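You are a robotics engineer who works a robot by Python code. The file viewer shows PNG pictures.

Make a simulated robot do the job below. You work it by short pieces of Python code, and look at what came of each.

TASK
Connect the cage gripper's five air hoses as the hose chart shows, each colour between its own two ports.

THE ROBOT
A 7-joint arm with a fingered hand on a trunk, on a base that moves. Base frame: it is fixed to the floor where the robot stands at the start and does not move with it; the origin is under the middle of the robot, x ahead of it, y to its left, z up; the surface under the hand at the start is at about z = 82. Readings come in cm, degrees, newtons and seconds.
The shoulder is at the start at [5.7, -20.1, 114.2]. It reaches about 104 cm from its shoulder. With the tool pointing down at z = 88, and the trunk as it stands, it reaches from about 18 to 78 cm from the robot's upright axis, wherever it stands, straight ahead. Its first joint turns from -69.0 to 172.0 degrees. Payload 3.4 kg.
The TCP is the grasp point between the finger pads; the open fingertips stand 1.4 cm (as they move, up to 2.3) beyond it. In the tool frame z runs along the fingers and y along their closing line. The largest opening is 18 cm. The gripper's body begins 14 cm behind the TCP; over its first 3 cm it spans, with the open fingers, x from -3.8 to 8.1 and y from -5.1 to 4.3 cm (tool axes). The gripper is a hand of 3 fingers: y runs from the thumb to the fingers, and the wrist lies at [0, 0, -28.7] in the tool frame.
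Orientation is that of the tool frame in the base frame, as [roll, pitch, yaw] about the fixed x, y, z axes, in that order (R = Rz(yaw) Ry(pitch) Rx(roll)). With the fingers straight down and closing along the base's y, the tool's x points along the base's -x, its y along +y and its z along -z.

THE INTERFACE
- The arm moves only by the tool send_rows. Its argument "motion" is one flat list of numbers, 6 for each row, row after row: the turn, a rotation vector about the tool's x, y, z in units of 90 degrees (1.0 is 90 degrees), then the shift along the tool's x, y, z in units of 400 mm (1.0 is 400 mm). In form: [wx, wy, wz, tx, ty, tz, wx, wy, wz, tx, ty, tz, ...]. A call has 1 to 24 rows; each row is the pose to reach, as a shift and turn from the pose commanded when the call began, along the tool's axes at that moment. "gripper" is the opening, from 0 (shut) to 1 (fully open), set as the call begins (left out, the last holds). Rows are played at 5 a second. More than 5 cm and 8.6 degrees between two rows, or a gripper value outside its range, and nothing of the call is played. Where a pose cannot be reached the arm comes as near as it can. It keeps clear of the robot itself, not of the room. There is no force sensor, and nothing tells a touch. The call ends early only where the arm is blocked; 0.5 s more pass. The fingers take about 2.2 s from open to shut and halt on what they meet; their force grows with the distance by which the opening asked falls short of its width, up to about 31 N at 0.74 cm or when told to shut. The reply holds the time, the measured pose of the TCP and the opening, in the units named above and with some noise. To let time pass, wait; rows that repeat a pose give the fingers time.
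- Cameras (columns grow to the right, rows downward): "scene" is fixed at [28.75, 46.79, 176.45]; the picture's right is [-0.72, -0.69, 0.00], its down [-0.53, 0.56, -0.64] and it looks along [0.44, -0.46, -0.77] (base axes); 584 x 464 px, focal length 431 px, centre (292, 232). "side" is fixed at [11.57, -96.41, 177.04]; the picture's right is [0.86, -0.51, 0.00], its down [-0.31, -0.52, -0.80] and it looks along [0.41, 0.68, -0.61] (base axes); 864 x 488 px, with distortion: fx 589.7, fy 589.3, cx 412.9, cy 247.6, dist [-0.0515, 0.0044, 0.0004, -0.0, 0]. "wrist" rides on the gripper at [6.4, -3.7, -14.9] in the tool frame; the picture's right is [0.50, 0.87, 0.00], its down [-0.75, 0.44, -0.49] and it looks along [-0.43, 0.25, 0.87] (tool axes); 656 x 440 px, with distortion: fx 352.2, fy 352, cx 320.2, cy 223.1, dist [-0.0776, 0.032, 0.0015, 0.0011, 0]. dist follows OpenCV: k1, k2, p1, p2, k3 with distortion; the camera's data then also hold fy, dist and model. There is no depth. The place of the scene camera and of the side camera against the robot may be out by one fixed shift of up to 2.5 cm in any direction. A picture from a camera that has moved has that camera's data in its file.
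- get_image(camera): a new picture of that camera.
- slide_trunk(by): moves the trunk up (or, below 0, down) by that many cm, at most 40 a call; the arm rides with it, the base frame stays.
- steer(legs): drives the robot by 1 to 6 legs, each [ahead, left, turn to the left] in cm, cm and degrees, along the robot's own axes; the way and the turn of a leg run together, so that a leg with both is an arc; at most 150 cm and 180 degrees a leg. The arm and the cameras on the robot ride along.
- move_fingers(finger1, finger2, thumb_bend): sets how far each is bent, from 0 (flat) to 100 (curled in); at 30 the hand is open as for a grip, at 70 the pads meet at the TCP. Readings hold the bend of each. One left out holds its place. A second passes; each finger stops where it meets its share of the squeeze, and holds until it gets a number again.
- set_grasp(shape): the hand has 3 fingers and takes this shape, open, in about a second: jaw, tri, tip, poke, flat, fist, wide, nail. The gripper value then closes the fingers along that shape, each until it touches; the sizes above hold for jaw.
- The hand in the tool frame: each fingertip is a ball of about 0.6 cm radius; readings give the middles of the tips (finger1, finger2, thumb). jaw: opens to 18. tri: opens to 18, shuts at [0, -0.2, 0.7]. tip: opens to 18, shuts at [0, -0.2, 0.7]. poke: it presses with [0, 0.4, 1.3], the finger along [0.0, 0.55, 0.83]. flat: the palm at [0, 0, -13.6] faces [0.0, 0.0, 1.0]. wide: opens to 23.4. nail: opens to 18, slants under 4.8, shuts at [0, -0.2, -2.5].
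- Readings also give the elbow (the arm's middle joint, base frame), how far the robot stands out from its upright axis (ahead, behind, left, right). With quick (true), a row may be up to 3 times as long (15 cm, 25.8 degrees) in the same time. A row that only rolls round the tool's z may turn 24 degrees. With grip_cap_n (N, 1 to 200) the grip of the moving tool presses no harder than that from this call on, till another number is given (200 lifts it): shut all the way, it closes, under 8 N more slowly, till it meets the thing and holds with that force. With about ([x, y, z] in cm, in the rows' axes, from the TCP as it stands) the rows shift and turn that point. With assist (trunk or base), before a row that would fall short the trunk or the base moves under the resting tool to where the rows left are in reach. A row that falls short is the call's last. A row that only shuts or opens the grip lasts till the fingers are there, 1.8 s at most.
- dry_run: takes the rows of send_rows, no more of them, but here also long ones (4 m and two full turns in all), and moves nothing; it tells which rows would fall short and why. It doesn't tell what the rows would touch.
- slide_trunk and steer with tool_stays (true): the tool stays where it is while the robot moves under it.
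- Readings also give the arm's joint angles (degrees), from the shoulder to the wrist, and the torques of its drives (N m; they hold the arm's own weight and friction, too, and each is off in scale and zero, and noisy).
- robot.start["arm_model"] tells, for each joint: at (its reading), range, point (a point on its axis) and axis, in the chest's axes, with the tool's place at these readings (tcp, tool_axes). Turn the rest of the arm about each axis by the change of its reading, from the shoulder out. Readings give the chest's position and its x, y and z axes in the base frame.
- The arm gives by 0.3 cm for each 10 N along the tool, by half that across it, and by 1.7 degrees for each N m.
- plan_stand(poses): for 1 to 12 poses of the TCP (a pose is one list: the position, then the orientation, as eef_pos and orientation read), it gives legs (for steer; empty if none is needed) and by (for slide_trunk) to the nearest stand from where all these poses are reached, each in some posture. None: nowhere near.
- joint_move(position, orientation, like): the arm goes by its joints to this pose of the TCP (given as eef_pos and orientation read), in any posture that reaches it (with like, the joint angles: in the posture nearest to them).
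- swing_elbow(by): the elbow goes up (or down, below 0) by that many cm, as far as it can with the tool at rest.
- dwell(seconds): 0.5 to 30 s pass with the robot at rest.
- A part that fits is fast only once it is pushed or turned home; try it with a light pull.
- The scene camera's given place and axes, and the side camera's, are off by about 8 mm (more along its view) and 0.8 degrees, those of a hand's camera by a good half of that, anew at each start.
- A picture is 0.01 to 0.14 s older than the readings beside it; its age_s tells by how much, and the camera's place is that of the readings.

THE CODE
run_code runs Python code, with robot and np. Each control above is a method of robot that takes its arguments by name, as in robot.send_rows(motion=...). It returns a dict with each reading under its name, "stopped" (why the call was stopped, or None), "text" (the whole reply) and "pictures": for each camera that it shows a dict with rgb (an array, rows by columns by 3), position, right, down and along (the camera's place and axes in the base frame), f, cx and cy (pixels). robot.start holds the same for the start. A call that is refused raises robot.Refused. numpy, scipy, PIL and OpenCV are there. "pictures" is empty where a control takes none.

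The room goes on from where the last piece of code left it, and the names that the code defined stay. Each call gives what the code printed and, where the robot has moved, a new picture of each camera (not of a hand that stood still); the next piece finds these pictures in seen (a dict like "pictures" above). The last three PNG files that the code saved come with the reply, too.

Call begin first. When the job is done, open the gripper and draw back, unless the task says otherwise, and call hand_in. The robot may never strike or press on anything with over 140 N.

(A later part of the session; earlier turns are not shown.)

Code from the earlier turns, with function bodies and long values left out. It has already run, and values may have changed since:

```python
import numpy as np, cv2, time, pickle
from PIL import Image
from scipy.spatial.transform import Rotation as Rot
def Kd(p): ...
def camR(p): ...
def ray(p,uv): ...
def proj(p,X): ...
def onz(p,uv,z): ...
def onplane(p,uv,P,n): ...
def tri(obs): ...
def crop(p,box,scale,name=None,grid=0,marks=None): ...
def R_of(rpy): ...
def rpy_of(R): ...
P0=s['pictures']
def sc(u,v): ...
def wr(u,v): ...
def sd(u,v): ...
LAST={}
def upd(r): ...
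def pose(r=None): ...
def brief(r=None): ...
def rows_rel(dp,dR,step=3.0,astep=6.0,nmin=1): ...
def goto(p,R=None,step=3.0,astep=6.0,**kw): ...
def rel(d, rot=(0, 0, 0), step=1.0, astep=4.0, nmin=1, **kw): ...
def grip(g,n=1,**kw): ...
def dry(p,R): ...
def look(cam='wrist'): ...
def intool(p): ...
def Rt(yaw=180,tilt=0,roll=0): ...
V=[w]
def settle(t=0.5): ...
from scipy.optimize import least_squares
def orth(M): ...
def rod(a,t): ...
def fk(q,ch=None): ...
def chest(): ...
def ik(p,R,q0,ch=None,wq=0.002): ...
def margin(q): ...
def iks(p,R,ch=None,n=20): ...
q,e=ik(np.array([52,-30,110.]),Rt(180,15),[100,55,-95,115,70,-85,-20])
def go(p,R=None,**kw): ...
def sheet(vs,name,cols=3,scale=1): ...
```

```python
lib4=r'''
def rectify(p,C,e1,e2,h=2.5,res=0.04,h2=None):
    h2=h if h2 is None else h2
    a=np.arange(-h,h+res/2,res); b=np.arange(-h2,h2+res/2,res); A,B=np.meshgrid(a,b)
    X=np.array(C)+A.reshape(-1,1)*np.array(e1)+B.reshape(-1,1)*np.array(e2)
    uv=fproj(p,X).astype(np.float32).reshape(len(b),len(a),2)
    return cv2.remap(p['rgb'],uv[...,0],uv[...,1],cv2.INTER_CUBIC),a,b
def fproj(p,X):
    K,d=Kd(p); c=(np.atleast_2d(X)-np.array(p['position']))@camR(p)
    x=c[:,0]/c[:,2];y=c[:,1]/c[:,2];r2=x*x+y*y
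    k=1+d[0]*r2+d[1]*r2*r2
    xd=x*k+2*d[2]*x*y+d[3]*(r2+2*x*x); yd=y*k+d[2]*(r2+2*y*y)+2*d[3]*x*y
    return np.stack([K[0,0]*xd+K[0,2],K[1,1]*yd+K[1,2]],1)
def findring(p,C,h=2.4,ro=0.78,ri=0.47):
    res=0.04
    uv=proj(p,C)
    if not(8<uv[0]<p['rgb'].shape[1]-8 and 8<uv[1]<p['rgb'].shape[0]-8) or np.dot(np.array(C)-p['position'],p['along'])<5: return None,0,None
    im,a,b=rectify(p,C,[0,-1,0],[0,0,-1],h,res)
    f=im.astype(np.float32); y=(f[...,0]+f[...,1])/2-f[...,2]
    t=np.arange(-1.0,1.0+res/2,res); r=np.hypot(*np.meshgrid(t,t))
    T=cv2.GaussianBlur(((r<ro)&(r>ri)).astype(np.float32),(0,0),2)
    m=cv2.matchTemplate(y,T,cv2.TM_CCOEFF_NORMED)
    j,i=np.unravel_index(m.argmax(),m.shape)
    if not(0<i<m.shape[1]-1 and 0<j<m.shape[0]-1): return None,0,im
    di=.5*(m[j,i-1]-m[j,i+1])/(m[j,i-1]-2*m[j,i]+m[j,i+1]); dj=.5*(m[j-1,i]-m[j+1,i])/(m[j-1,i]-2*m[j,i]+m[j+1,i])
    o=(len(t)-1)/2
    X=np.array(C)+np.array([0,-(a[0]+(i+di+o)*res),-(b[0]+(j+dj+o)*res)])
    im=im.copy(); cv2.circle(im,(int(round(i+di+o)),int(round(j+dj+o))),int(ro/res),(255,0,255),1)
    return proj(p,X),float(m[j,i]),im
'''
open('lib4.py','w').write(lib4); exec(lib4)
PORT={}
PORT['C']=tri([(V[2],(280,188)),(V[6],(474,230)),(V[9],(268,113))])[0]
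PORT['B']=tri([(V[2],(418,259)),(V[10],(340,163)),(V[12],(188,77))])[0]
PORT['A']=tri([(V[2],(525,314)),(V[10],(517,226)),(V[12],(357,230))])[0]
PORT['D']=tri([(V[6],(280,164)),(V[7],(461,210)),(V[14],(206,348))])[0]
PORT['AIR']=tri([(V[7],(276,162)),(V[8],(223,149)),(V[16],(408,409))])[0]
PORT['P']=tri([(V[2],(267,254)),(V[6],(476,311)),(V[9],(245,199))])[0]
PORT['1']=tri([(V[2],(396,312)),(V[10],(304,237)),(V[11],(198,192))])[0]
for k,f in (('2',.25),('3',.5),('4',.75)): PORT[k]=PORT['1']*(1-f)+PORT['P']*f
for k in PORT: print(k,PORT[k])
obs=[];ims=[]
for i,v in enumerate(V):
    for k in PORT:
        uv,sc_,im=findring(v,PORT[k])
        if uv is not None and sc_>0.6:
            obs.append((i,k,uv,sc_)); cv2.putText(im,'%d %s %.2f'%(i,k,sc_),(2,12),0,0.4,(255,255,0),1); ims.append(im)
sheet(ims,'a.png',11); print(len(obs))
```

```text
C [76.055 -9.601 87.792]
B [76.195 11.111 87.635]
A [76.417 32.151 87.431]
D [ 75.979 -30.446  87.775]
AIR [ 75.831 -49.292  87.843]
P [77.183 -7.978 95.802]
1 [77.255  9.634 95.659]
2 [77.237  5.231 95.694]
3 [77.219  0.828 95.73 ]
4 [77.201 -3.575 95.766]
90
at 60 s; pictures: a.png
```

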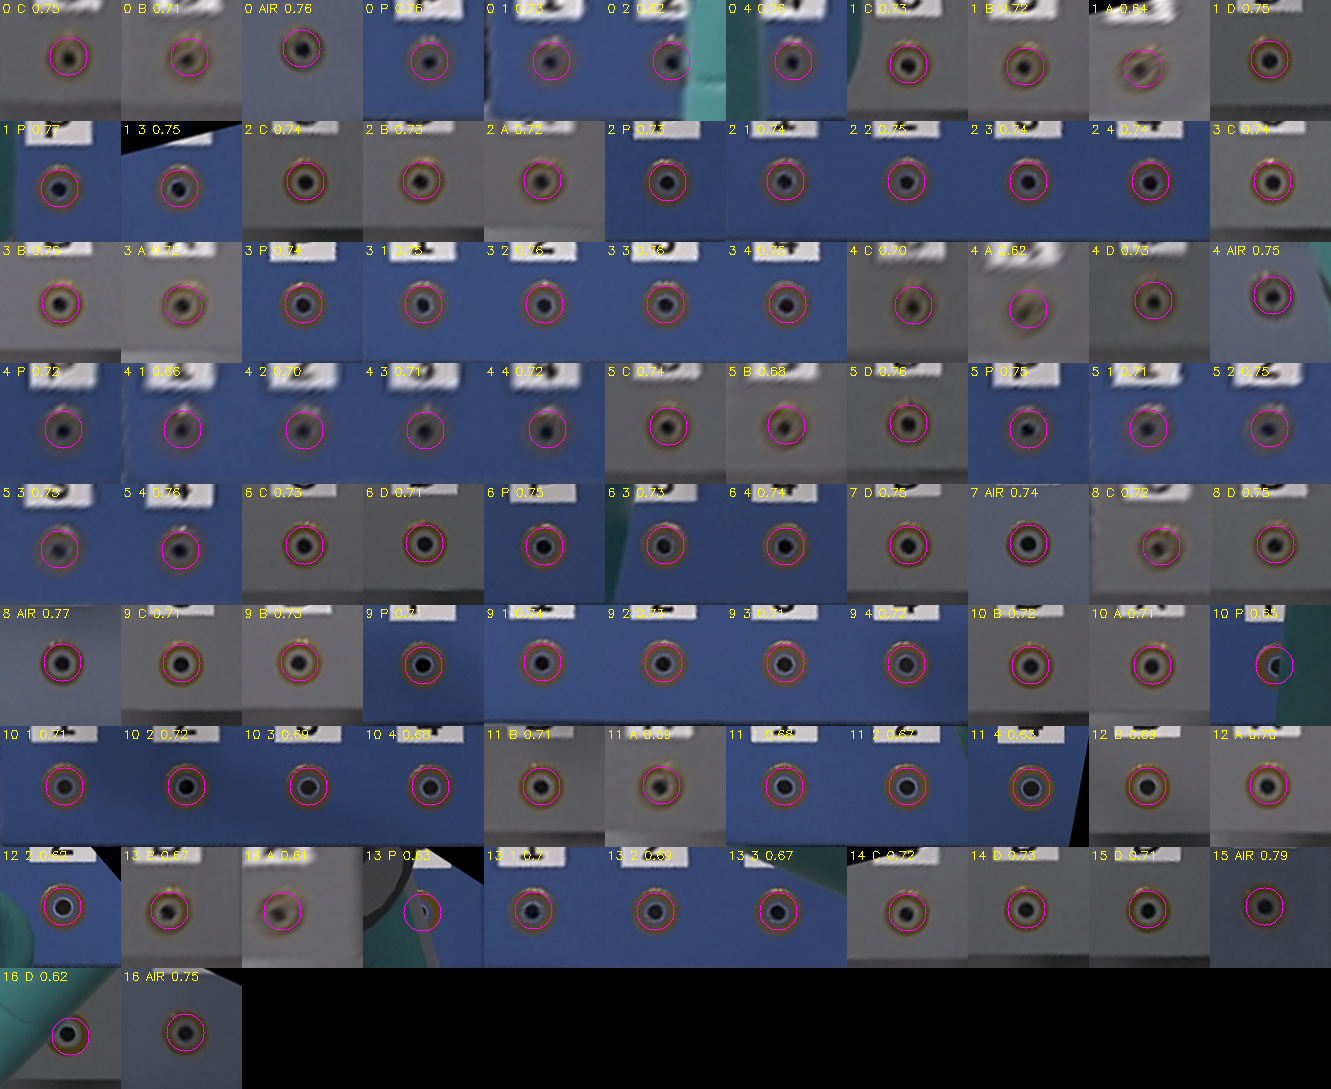

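```python
lib5=r'''
def findhole(p,C,h=2.4):
    uv,s_,im=findring(p,C,h,ro=0.9,ri=0.52)
    if uv is None: return None,0,im
    X=onplane(p,uv,C,[1,0,0]); res=0.02
    for it in range(3):
        im,a,b=rectify(p,X,[0,-1,0],[0,0,-1],1.2,res)
        g=im.astype(float).mean(2); A,B=np.meshgrid(a,b); r=np.hypot(A,B)
        ref=np.percentile(g[(r>0.38)&(r<0.55)],30); lo=g[r<0.25].min()
        wgt=np.clip((ref*0.8+lo*0.2)-g,0,(ref-lo)*0.6)*(r<0.45)
        if wgt.sum()<=0: return None,0,im
        X=X+np.array([0,-(wgt*A).sum()/wgt.sum(),-(wgt*B).sum()/wgt.sum()])
    return proj(p,X),s_,im
'''
open('lib5.py','w').write(lib5); exec(lib5)
bad={(0,'2'),(10,'P'),(13,'P'),(16,'D'),(4,'A'),(13,'A'),(1,'A')}
obs=[]
for i,v in enumerate(V):
    for k in PORT:
        uv,sc_,im=findhole(v,PORT[k])
        if uv is not None and sc_>0.7 and (i,k) not in bad: obs.append((i,k,uv))
print(len(obs))
keys=list(PORT)
CN_p=np.mean([intool(v)['position'] for v in V],0); CN_R=orth(np.mean([camR(intool(v)) for v in V],0))
print(CN_p,CN_R.T, np.std([intool(v)['position'] for v in V],0))
def setcam(v,pos,R):
    q=dict(v); q['position']=pos; q['right'],q['down'],q['along']=R.T; return q
def corr(v,x,mode):
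    if mode=='cam': p0,R0=np.array(v['position']),camR(v)
    else: t,R=v['tcp']; p0,R0=t+R@CN_p,R@CN_R
    return setcam(v,p0+R0@x[:3],R0@Rot.from_rotvec(x[3:6],degrees=True).as_matrix())
for mode in ('cam','tcp'):
    def f(x):
        cs=[corr(v,x,mode) for v in V]; P=x[6:].reshape(-1,3)
        return np.concatenate([fproj(cs[i],P[keys.index(k)])[0]-uv for i,k,uv in obs])
    sol=least_squares(f,np.r_[np.zeros(6),np.concatenate([PORT[k] for k in keys])],loss='soft_l1',f_scale=0.5)
    J=sol.jac; rms=np.sqrt(np.mean(sol.fun**2)); cov=np.linalg.inv(J.T@J)*rms**2
    print(mode,'rms',rms,sol.x[:6],np.sqrt(np.diag(cov))[:6]); print(dict(zip(keys,np.round(sol.x[6:].reshape(-1,3),2).tolist())))
    res=sol.fun.reshape(-1,2)
    for i in range(len(V)):
        m=[j for j,o in enumerate(obs) if o[0]==i]; print(i,len(m),res[m].mean(0),res[m].std(0))
    if mode=='cam': solc=sol
```

```text
79
[  6.4    -3.855 -14.843] [[ 0.5    0.866  0.   ]
 [-0.754  0.435 -0.492]
 [-0.426  0.245  0.871]] [0.143 0.075 0.091]
cam rms 0.5046237841023345 [-0.109 -0.147 -0.112 -0.067  0.407  0.124] [0.057 0.081 0.044 0.074 0.06  0.043]
{'C': [75.85, -9.58, 87.65], 'B': [75.76, 11.17, 87.71], 'A': [75.95, 32.09, 87.51], 'D': [75.9, -30.35, 87.6], 'AIR': [75.92, -49.27, 87.64], 'P': [76.8, -7.98, 95.72], '1': [76.64, 9.5, 95.8], '2': [76.78, 5.21, 95.69], '3': [76.67, 0.76, 95.75], '4': [76.7, -3.64, 95.77]}
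0 6 [ 0.667 -0.544] [0.253 0.162]
1 5 [-0.039  0.201] [0.172 0.143]
2 8 [-0.093 -0.236] [0.384 0.272]
3 8 [-0.029  0.339] [0.188 0.18 ]
4 4 [-0.158  0.373] [0.17  0.066]
5 8 [-0.2   -0.002] [0.195 0.143]
6 5 [ 0.281 -0.008] [0.38  0.196]
7 2 [-0.614 -0.042] [0.11  0.015]
8 3 [0.516 1.291] [0.204 0.17 ]
9 7 [-0.234 -0.492] [0.226 0.22 ]
10 6 [0.639 0.732] [0.451 0.224]
11 5 [0.648 0.117] [0.31  0.301]
12 3 [-0.8   -0.105] [0.438 0.064]
13 4 [-0.397 -0.446] [0.124 0.161]
14 2 [-0.117  0.063] [0.003 0.018]
15 2 [-1.141 -0.353] [0.244 0.29 ]
16 1 [ 0.44 -0.88] [0. 0.]
tcp rms 0.5490135656154674 [-0.04  -0.419  0.233 -0.226  0.377  0.33 ] [0.06  0.09  0.056 0.073 0.067 0.049]
{'C': [76.04, -9.48, 87.27], 'B': [76.1, 11.38, 87.32], 'A': [76.05, 32.08, 87.47], 'D': [75.84, -30.34, 87.34], 'AIR': [75.72, -49.13, 87.36], 'P': [76.98, -7.9, 95.34], '1': [76.91, 9.6, 95.44], '2': [77.13, 5.35, 95.29], '3': [76.83, 0.82, 95.42], '4': [76.91, -3.53, 95.39]}
0 6 [ 0.232 -0.177] [0.149 0.182]
1 5 [-0.377 -0.249] [0.132 0.333]
2 8 [-0.179 -0.112] [0.317 0.193]
3 8 [ 0.241 -0.959] [0.105 0.213]
4 4 [0.361 0.325] [0.249 0.158]
5 8 [0.032 0.519] [0.299 0.163]
6 5 [-0.58   0.346] [0.267 0.185]
7 2 [-0.526 -0.819] [0.008 0.154]
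8 3 [1.035 0.158] [0.461 0.083]
9 7 [-0.44   0.044] [0.181 0.157]
10 6 [1.018 0.032] [0.723 0.142]
11 5 [ 0.495 -0.063] [0.39  0.523]
12 3 [-0.644 -0.099] [0.324 0.332]
13 4 [-0.474  0.827] [0.215 0.179]
14 2 [ 0.245 -0.487] [0.171 0.001]
15 2 [0.341 0.036] [0.005 0.15 ]
16 1 [0.116 0.927] [0. 0.]
at 60 s; pictures: none, as the robot has not moved
```

```python
def basecam(v):
    t,R=v['tcp']; p1,R1=t+R@CN_p,R@CN_R
    return (p1+np.array(v['position']))/2, orth(R1+camR(v))
BC=[basecam(v) for v in V]
def portsof(z):
    x0,y0,z0,yaw,dx,dy,dz,sp,spc,yair,xair,zair=z
    e=np.array([-np.sin(np.radians(yaw)),np.cos(np.radians(yaw)),0]); n=np.array([e[1],-e[0],0]); c=np.array([x0,y0,z0])
    P={k:c+e*spc*m for k,m in zip('ABCD',(1.5,.5,-.5,-1.5))}
    P.update({k:c+n*dx+e*(dy+sp*m)+[0,0,dz] for k,m in zip('1234P',(2,1,0,-1,-2))})
    P['AIR']=np.array([xair,yair,zair]); return P
def camx(i,x):
    p0,R0=BC[i]; d=x[18+6*i:24+6*i]
    R1=Rot.from_rotvec(d[3:],degrees=True).as_matrix()@R0
    return setcam(V[i],p0+d[:3]+R1@x[:3],R1@Rot.from_rotvec(x[3:6],degrees=True).as_matrix())
def f(x):
    P=portsof(x[6:18]); cs=[camx(i,x) for i in range(len(V))]
    r=np.concatenate([fproj(cs[i],P[k])[0]-uv for i,k,uv in obs])/0.2
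    d=x[18:].reshape(-1,6)
    return np.r_[r,(d[:,:3]/0.06).ravel(),(d[:,3:]/0.06).ravel(),x[:3]/0.3,x[3:6]/0.4]
x0=np.r_[np.zeros(6),[75.9,0.8,87.6,0,1,0,8,4.4,20.8,-49.2,75.9,87.6],np.zeros(6*len(V))]
sol=least_squares(f,x0,loss='soft_l1',f_scale=2); J=sol.jac; sd_=np.sqrt(np.diag(np.linalg.inv(J.T@J)))
print(sol.x[:18]); print(sd_[:18]); print(np.sqrt(np.mean(sol.fun[:2*len(obs)]**2))*.2, sol.x[18:].reshape(-1,6).std(0))
HE=sol.x[:6].copy(); PORT=portsof(sol.x[6:18]); print(PORT)
VC=[camx(i,sol.x) for i in range(len(V))]
def fix(v):
    p0,R0=basecam(v); return setcam(v,p0+R0@HE[:3],R0@Rot.from_rotvec(HE[3:6],degrees=True).as_matrix())
CT_p=CN_p+CN_R@HE[:3]; CT_R=CN_R@Rot.from_rotvec(HE[3:6],degrees=True).as_matrix(); print(CT_p,CT_R.T)
def toolcam(v): return setcam(v,CT_p,CT_R)
a=crop(V[14],(290,115,380,185),8,grid=10); b=crop(V[15],(295,110,385,180),8,grid=10); c=crop(V[16],(305,72,395,142),8,grid=10); d=crop(V[8],(565,15,655,85),8,grid=10)
sheet([a,b,c,d],'a.png',2)
```

```text
[ -0.003  -0.267   0.054  -0.139   0.297   0.199  75.909   0.853  87.515  -0.117   0.998   0.003   8.013   4.401  20.802 -49.157  75.808  87.538]
[0.055 0.063 0.064 0.065 0.055 0.044 0.056 0.057 0.075 0.059 0.021 0.01  0.015 0.005 0.021 0.064 0.07  0.079]
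0.05680331060831485 [0.034 0.042 0.029 0.026 0.016 0.023]
{'A': array([75.973, 32.056, 87.515]), 'B': array([75.93 , 11.254, 87.515]), 'C': array([75.888, -9.549, 87.515]), 'D': array([ 75.845, -30.351,  87.515]), '1': array([76.925,  9.656, 95.527]), '2': array([76.916,  5.255, 95.527]), '3': array([76.907,  0.854, 95.527]), '4': array([76.898, -3.547, 95.527]), 'P': array([76.889, -7.949, 95.527]), 'AIR': array([ 75.808, -49.157,  87.538])}
[  6.577  -3.961 -14.664] [[ 0.499  0.867 -0.006]
 [-0.755  0.431 -0.494]
 [-0.426  0.251  0.869]]
at 60 s; pictures: a.png
```

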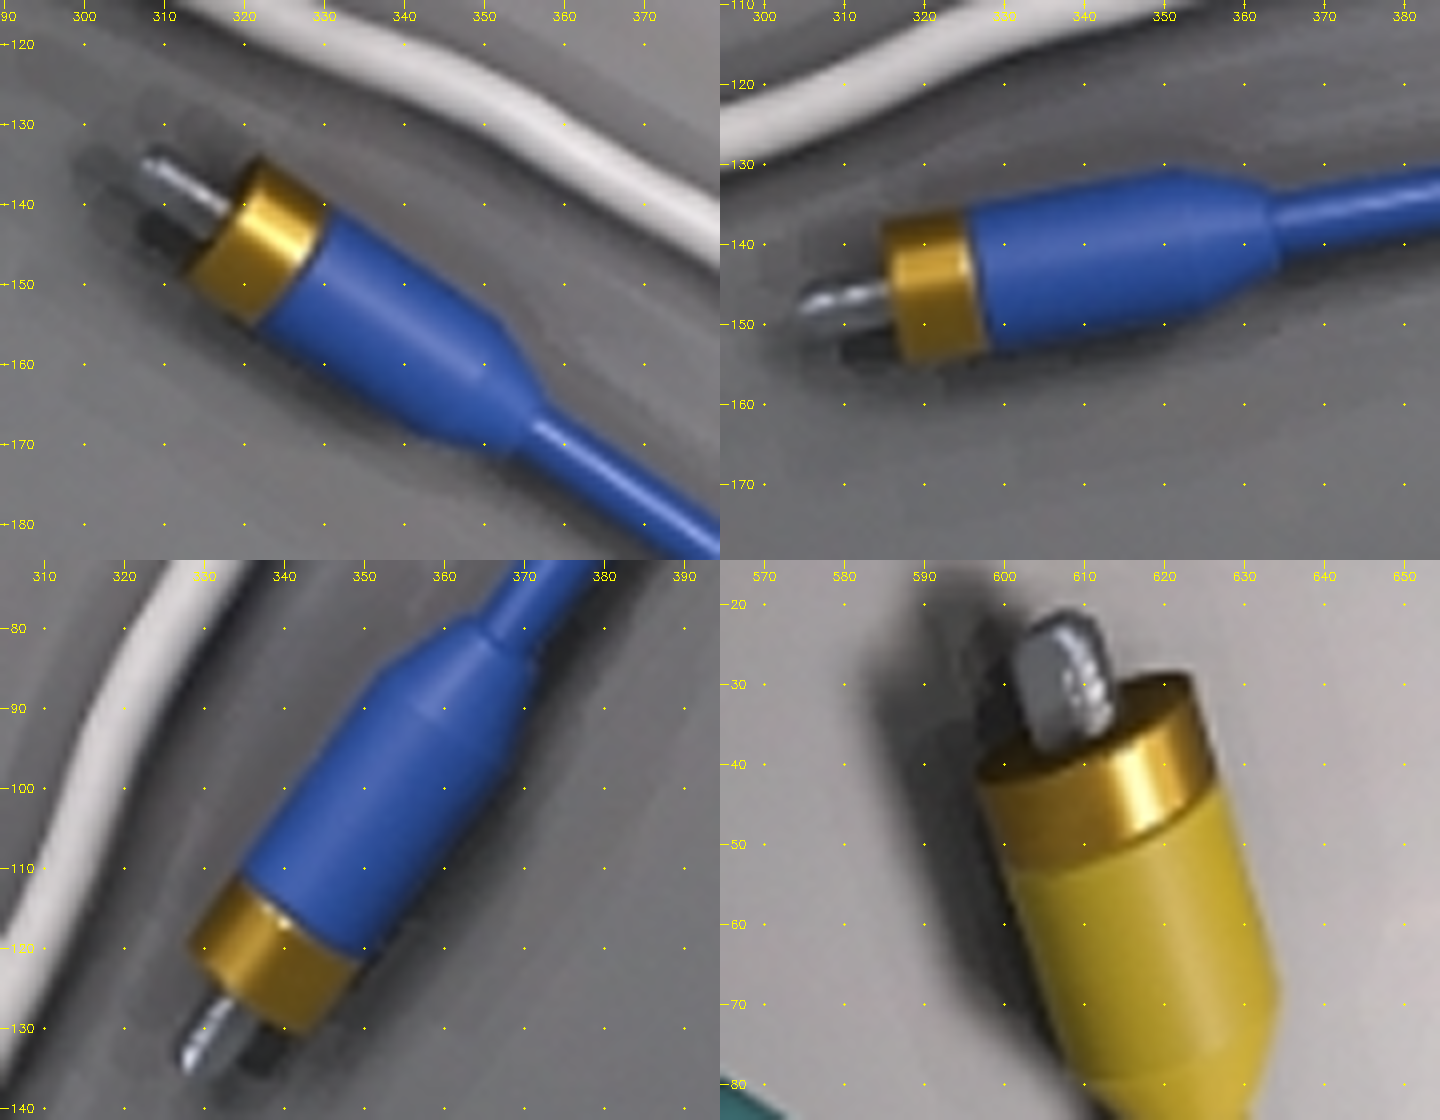

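```python
def g(x0,y0,u,v,s=8): return (x0+(u+.5)/s-.5,y0+(v+.5)/s-.5)
A=lambda u,v:g(290,115,u,v); B=lambda u,v:g(295,110,u-720,v); C=lambda u,v:g(305,72,u,v-560)
F={'tip':(A(133,165),B(797,312),C(188,1075)),'cf':(A(222,218),B(892,294),C(246,989)),'cb':(A(294,268),B(978,279),C(300,917)),'sh':(A(460,380),B(1192,242),C(443,716)),'end':(A(528,428),B(1274,225),C(503,636))}
X={}
for k,(a,b,c) in F.items():
    X[k],e=tri([(VC[14],a),(VC[15],b),(VC[16],c)]); print(k,X[k],e,np.linalg.norm(X[k]-X['tip']))
print('collar dia',np.linalg.norm(onz(VC[15],B(882,222),82.7)-onz(VC[15],B(902,366),82.7)),np.linalg.norm(onz(VC[16],C(187,945),82.7)-onz(VC[16],C(305,1034),82.7)))
print('body dia',np.linalg.norm(onz(VC[16],C(380,670),82.7)-onz(VC[16],C(512,762),82.7)))
print('hose dia',np.linalg.norm(onz(VC[16],C(520,585),82.7)-onz(VC[16],C(563,612),82.7)))
ims=[]
for k,i in (('D',6),('AIR',7),('P',9),('B',10)):
    im,a,b=rectify(VC[i],PORT[k]+[0,0,2],[0,-1,0],[0,0,-1],8,0.025); 
    for t in range(-8,9): 
        cv2.line(im,(0,320+80+t*40),(10,400+t*40),(255,255,0),1); cv2.line(im,(320+t*40,0),(320+t*40,10),(255,255,0),1)
    ims.append(im)
sheet(ims,'a.png',2)
```

```text
tip [ 56.162 -31.245  82.742] [0.39, 0.51, 0.17] 0.0
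cf [ 56.173 -30.3    82.886] [0.19, 0.39, 0.28] 0.9557065828701966
cb [ 56.22  -29.491  83.006] [0.18, 0.48, 0.44] 1.7744908461458049
sh [ 56.434 -27.481  82.787] [0.14, 0.11, 0.04] 3.773534967544651
end [ 56.479 -26.686  82.875] [0.38, 0.62, 0.26] 4.571525288953171
collar dia 1.417218339967566 1.3266490072689399
body dia 1.3843161907123909
hose dia 0.43024288781164866
at 60 s; pictures: a.png
```

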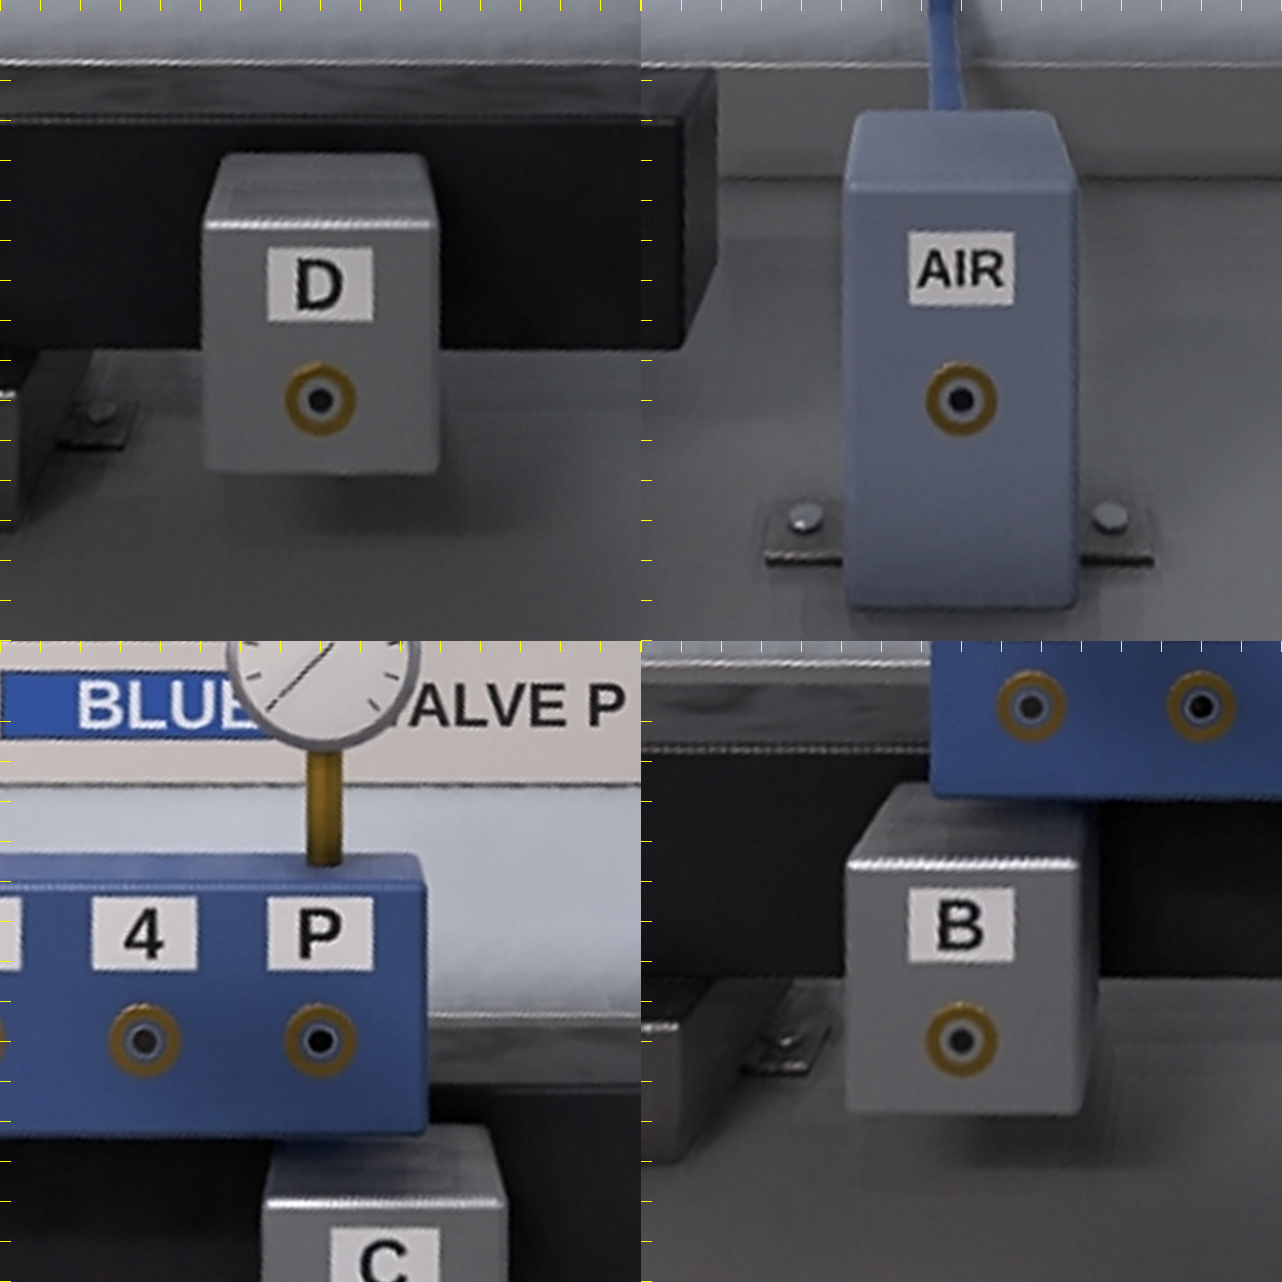

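```python
S=P0['side']; Rs=camR(S)
pp=np.array(S['position'])+Rs[:,2]*42+Rs[:,0]*8
print(pp)
for ang in (0,90,180,270):
    z=Rs[:,0]; x=np.cos(np.radians(ang))*Rs[:,2]+np.sin(np.radians(ang))*Rs[:,1]; y=np.cross(z,x)
    R=np.array([x,y,z]).T
    print(ang,dry(pp,R).split('\n')[0])
    for q in iks(pp,R,n=12)[:3]: print(np.round(q),round(margin(q).min()),np.round(fk(q)[2][3]),np.round(fk(q)[2][5]))
```

```text
[ 35.591 -71.81  151.626]
0 every row is in reach
[ 39.  60.  47. 124.  40. -97. -30.] 18 [ 15. -55. 115.] [ 11. -57. 152.]
[  46.   59.   59.  109. -138.   99.  128.] 16 [ 16. -55. 116.] [ 11. -57. 152.]
[ 123.   10.   55.  110.  -37. -103. -115.] 12 [ 34. -29. 149.] [ 11. -57. 152.]
90 every row is in reach
[  26.   64.   54.  124.   44.  -92. -114.] 20 [ 10. -56. 115.] [ 11. -57. 152.]
[  62.   50.   38.  122.   28. -108. -134.] 7 [ 24. -51. 118.] [ 11. -57. 152.]
[  72.   44.   37.  120.   20. -112. -143.] 3 [ 28. -48. 121.] [ 11. -57. 152.]
180 every row is in reach
[153.   1.  78. 107. -60. -78.  42.] 17 [ 20. -24. 162.] [ 11. -57. 152.]
[ 126.    8.   57.  109.  -40. -101.   63.] 14 [ 33. -29. 150.] [ 11. -57. 152.]
[158.   0.  82. 106. -63. -73.  40.] 12 [ 17. -24. 163.] [ 11. -57. 152.]
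270 every row is in reach
[  13.   68.   75.  107. -126.   86. -129.] 29 [  6. -57. 116.] [ 11. -57. 152.]
[140.   3.  68. 108. -51. -89. -39.] 26 [ 27. -25. 157.] [ 11. -57. 152.]
[  85.  127.  -45.  105.  -99.   40. -107.] 20 [-18. -52. 132.] [ 11. -57. 152.]
at 60 s; pictures: scene, wrist, side
```

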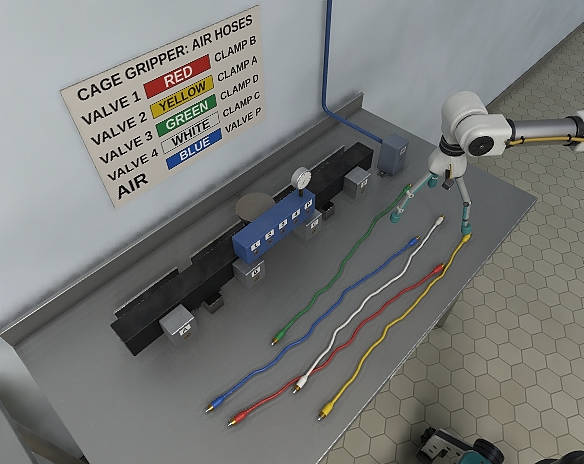

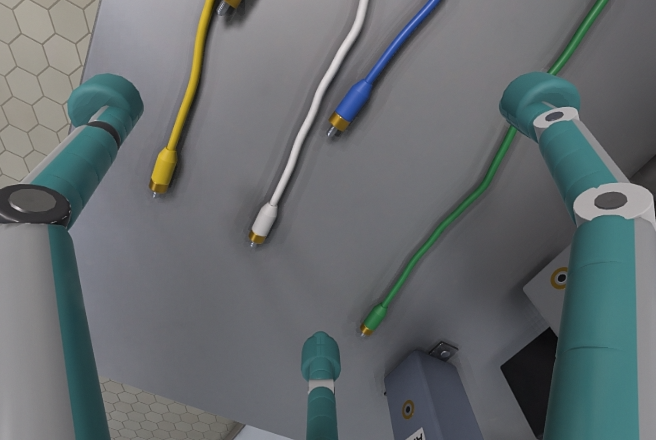

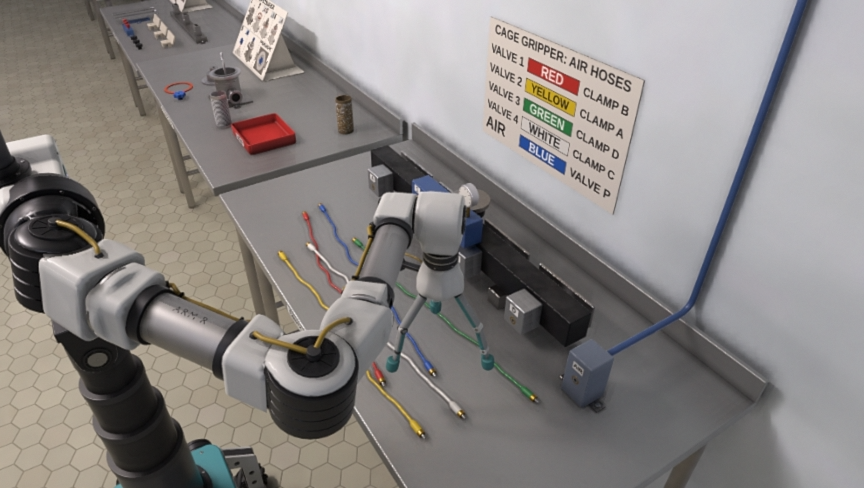

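```python
go((55,-35,108),Rt(180,10)); grip(0.12)
def Rside(ang):
    z=Rs[:,0]; x=np.cos(np.radians(ang))*Rs[:,2]+np.sin(np.radians(ang))*Rs[:,1]; return np.array([x,np.cross(z,x),z]).T
go((50,-55,125),Rt(180,60)); brief()
pp=np.array(S['position'])+Rs[:,2]*40+Rs[:,0]*3
go(pp,Rside(0)); settle(); brief(); print(LAST['elbow'])
H1=look('side')
```

```text
t 69.3 pos [50.16, -54.82, 124.95] rpy [180.0, 60.1, 180.0] w 2.1 stop None q [92.3, 113.2, -72.6, 131.5, 78.5, -47.7, -63.9]
t 73.7 pos [30.58, -70.59, 152.91] rpy [90.0, 37.5, 59.0] w 2.1 stop None q [105.5, 123.6, -52.0, 128.0, 64.1, -58.0, -0.6]
[-16.41, -53.46, 124.19]
at 74 s; pictures: scene, wrist, side
```

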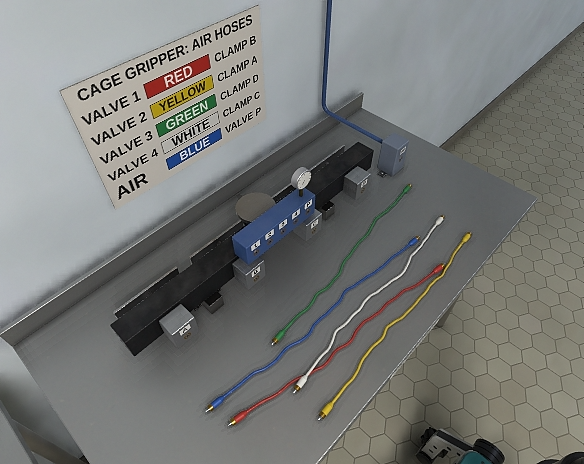

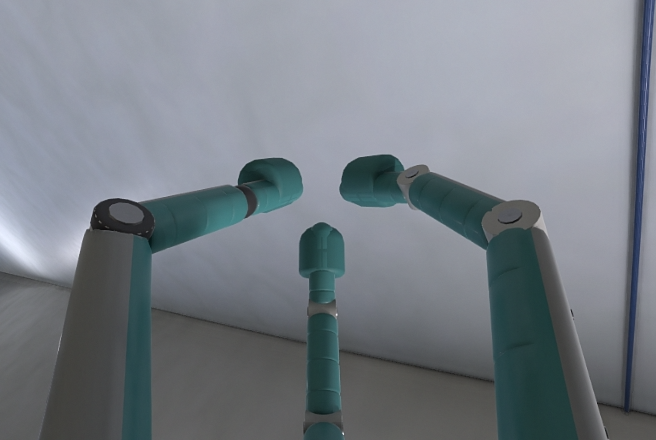

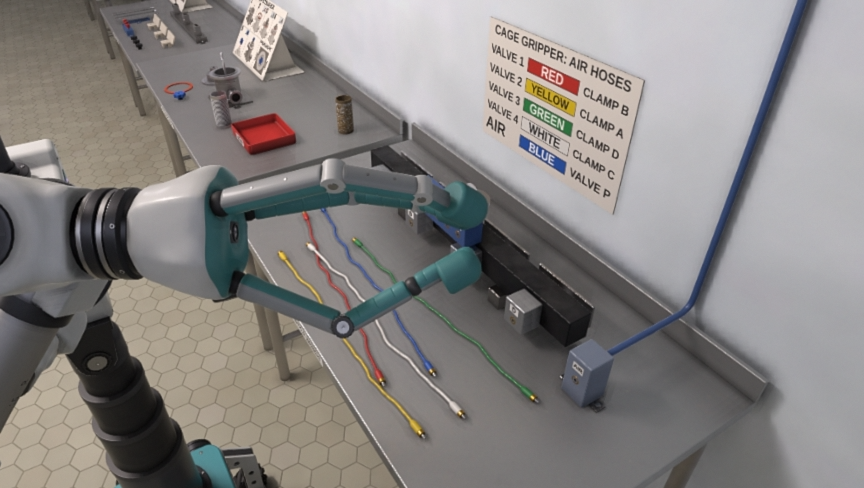

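```python
def prof(v,e1=(0,0,1),e2=(0,-1,0),label=''):
    t,R=v['tcp']; im,a,b=rectify(v,t+R@np.array([0,0,-3.]),R@np.array(e1),R@np.array(e2),7.5,0.025,7.5)
    im=np.ascontiguousarray(im)
    for i in range(-7,8):
        for j in range(-7,8): cv2.circle(im,(300+i*40,300+j*40),1,(255,255,0),-1)
    for tp in v['tips']:
        d=tp-np.array([0,0,-3.]); cv2.circle(im,(int(300+40*d@np.array(e1)),int(300+40*d@np.array(e2))),24,(255,0,255),1)
    cv2.putText(im,label,(5,20),0,0.6,(255,255,0),2)
    return im
ims=[prof(H1,label='jaw .12')]
for sh,gv in (('tip',0.12),('tri',0.12),('nail',0.12)):
    upd(robot.set_grasp(shape=sh)); grip(gv); print(sh,LAST['fingertips'],LAST['bend'],LAST['grip_width']); ims.append(prof(look('side'),label=sh))
sheet(ims,'a.png',2)
ims=[]
upd(robot.set_grasp(shape='jaw')); grip(0.12)
for b in ((68,68,62),(70,70,60),(60,60,85),(60,60,100)):
    upd(robot.move_fingers(finger1=b[0],finger2=b[1],thumb_bend=b[2])); settle(); print(b,LAST['fingertips'],LAST['bend'],LAST['grip_width']); ims.append(prof(look('side'),label=str(b)))
sheet(ims,'b.png',2)
```

```text
tip [[1.4, 0.84, 0.71], [-1.35, 0.82, 0.76], [0.06, -1.58, 0.72]] [66.0, 66.0, 65.0] 2.12
tri [[1.5, 0.93, 0.86], [-1.49, 0.85, 0.79], [0.03, -1.75, 0.75]] [65.0, 65.0, 66.0] 1.97
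nail [[1.58, 0.83, -2.5], [-1.5, 0.88, -2.52], [0.03, -1.72, -2.48]] [71.0, 71.0, 48.0] 2.19
(68, 68, 62) [[1.02, 0.48, 0.75], [-0.96, 0.54, 0.83], [-0.04, -2.42, 0.74]] [68.0, 68.0, 62.0] 1.61
(70, 70, 60) [[0.64, 0.39, 0.74], [-0.65, 0.44, 0.86], [0.0, -2.92, 0.71]] [70.0, 70.0, 60.0] 1.79
(60, 60, 85) [[2.45, 1.54, 0.81], [-2.52, 1.5, 0.71], [-0.05, 2.71, -1.09]] [60.0, 60.0, 85.0] 1.81
(60, 60, 100) [[2.45, 1.54, 0.81], [-2.52, 1.5, 0.71], [-0.06, 5.31, -3.79]] [60.0, 60.0, 100.0] 4.97
at 94 s; pictures: scene, wrist, side, a.png, b.png
```

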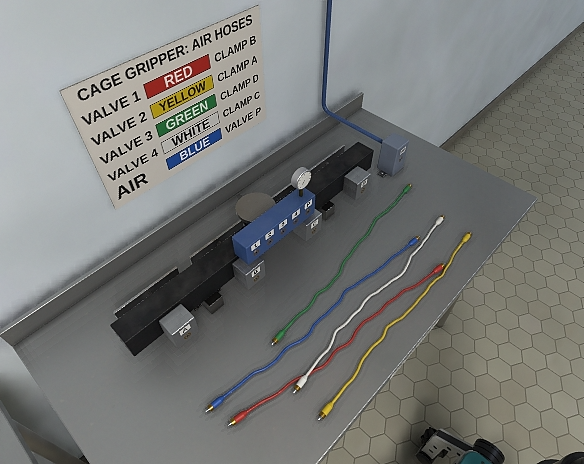

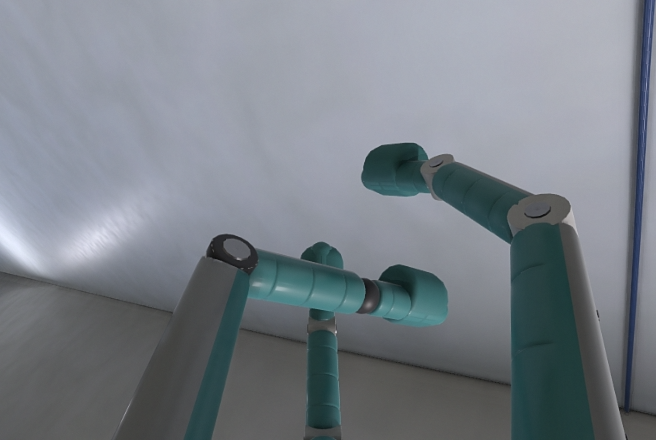

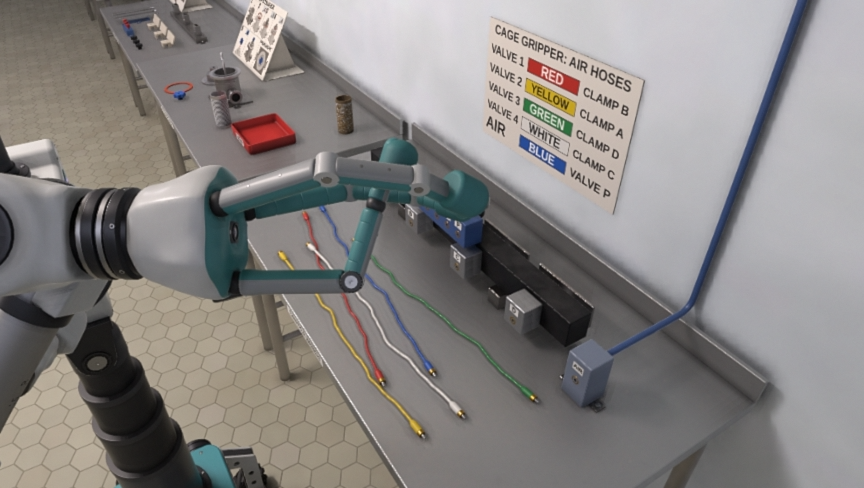

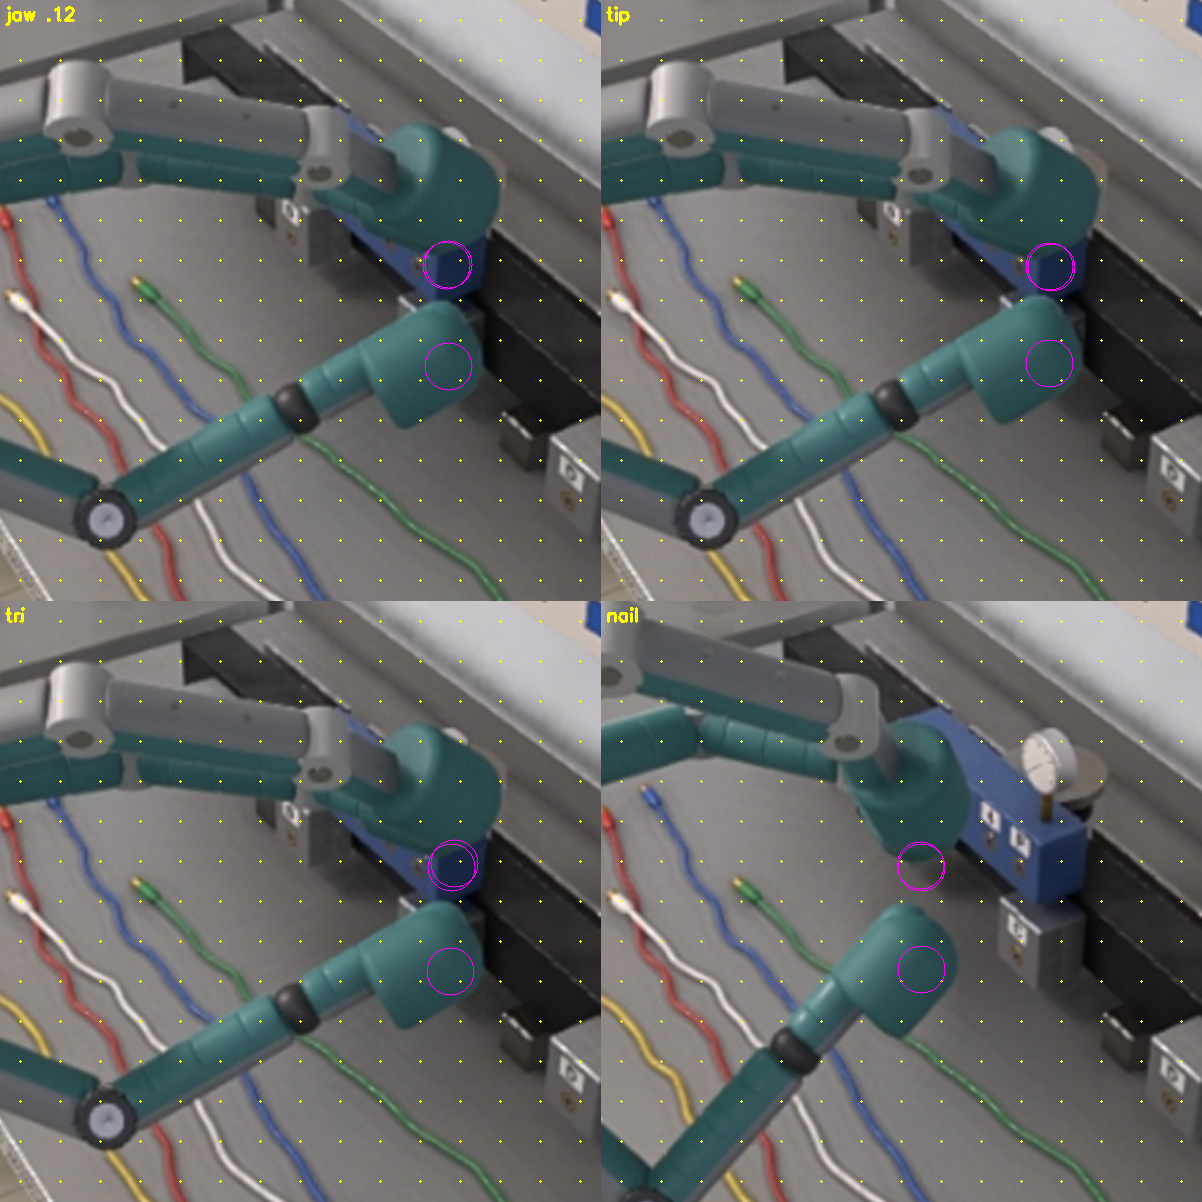

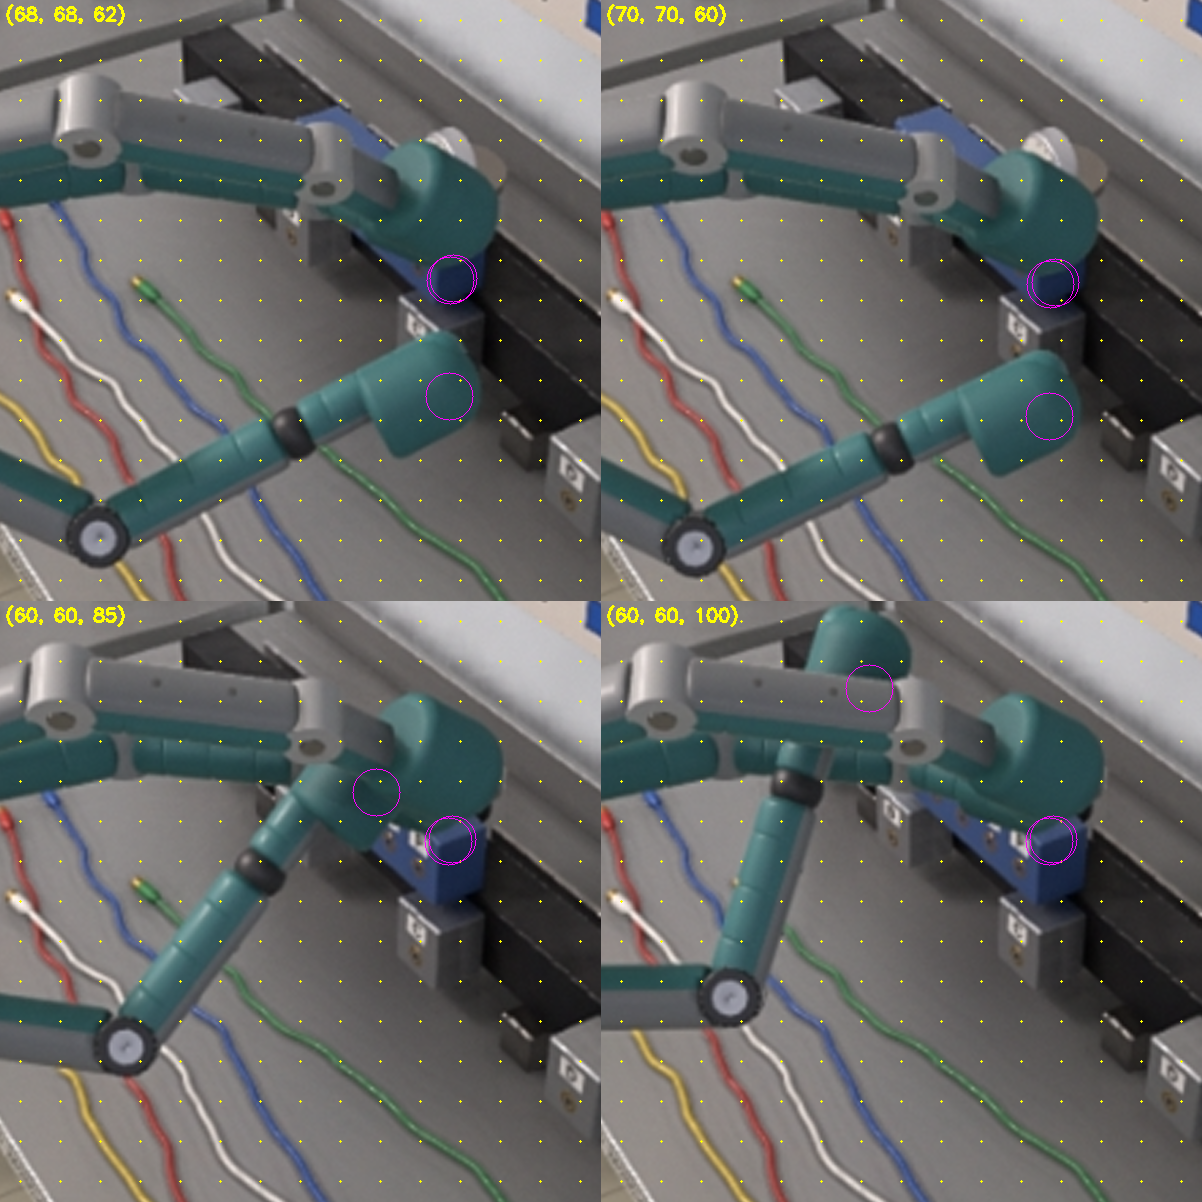

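```python
def fing(a=None,b=None,c=None,show=True):
    kw={k:float(v) for k,v in (('finger1',a),('finger2',b),('thumb_bend',c)) if v is not None}
    upd(robot.move_fingers(**kw))
    if show: print((a,b,c),LAST['fingertips'],LAST['bend'],LAST['stopped'])
fing(50,50); fing(c=50); fing(c=20); fing(c=10); fing(c=0)
ims=[]
for b in (60,62,64,65,66,67):
    fing(b,b)
fing(66,66); settle(); v=look('side'); ims.append(prof(v,label='66,66,0')); w=look()
crop(w,(220,130,450,330),5,'b.png',marks=proj(toolcam(w),w['tips']))
go(pose()[0],Rside(-30)); settle(); ims.append(prof(look('side'),e2=(0.5,-0.866,0)))
go(pose()[0],Rside(-90)); settle(); ims.append(prof(look('side'),e2=(1,0,0)))
sheet(ims,'a.png',2); brief()
```

```text
(50, 50, None) [[4.37, 2.51, 0.8], [-4.42, 2.61, 0.71], [-0.06, 5.31, -3.79]] [50.0, 50.0, 100.0] None
(None, None, 50) [[4.37, 2.51, 0.8], [-4.42, 2.61, 0.71], [0.01, -3.08, 0.81]] [50.0, 50.0, 60.0] None
(None, None, 20) [[4.37, 2.51, 0.8], [-4.42, 2.61, 0.71], [0.08, -11.01, 0.17]] [50.0, 50.0, 24.0] None
(None, None, 10) [[4.37, 2.51, 0.8], [-4.42, 2.61, 0.71], [0.03, -12.55, -0.52]] [50.0, 50.0, 2.0] None
(None, None, 0) [[4.37, 2.51, 0.8], [-4.42, 2.61, 0.71], [0.03, -13.73, -1.5]] [50.0, 50.0, 4.0] None
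(60, 60, None) [[2.52, 1.46, 0.72], [-2.59, 1.47, 0.78], [0.03, -13.73, -1.5]] [60.0, 60.0, 4.0] None
(62, 62, None) [[2.08, 1.19, 0.67], [-2.07, 1.28, 0.77], [0.03, -13.73, -1.5]] [62.0, 62.0, 4.0] None
(64, 64, None) [[1.81, 1.05, 0.72], [-1.71, 1.01, 0.78], [0.03, -13.73, -1.5]] [64.0, 64.0, 4.0] None
(65, 65, None) [[1.58, 0.84, 0.6], [-1.58, 0.89, 0.64], [0.03, -13.73, -1.5]] [65.0, 65.0, 4.0] None
(66, 66, None) [[1.34, 0.8, 0.72], [-1.44, 0.73, 0.67], [0.03, -13.73, -1.5]] [66.0, 66.0, 4.0] None
(67, 67, None) [[1.04, 0.74, 0.65], [-1.06, 0.64, 0.7], [0.03, -13.73, -1.5]] [67.0, 67.0, 4.0] None
(66, 66, None) [[1.35, 0.83, 0.68], [-1.28, 0.72, 0.7], [0.03, -13.73, -1.5]] [66.0, 66.0, 4.0] None
t 111.5 pos [30.46, -70.63, 152.82] rpy [89.9, -52.6, 59.4] w 13.25 stop None q [119.0, 117.7, -57.8, 127.8, 62.8, -67.3, 84.8]
at 111 s; pictures: scene, wrist, side, b.png, a.png
```

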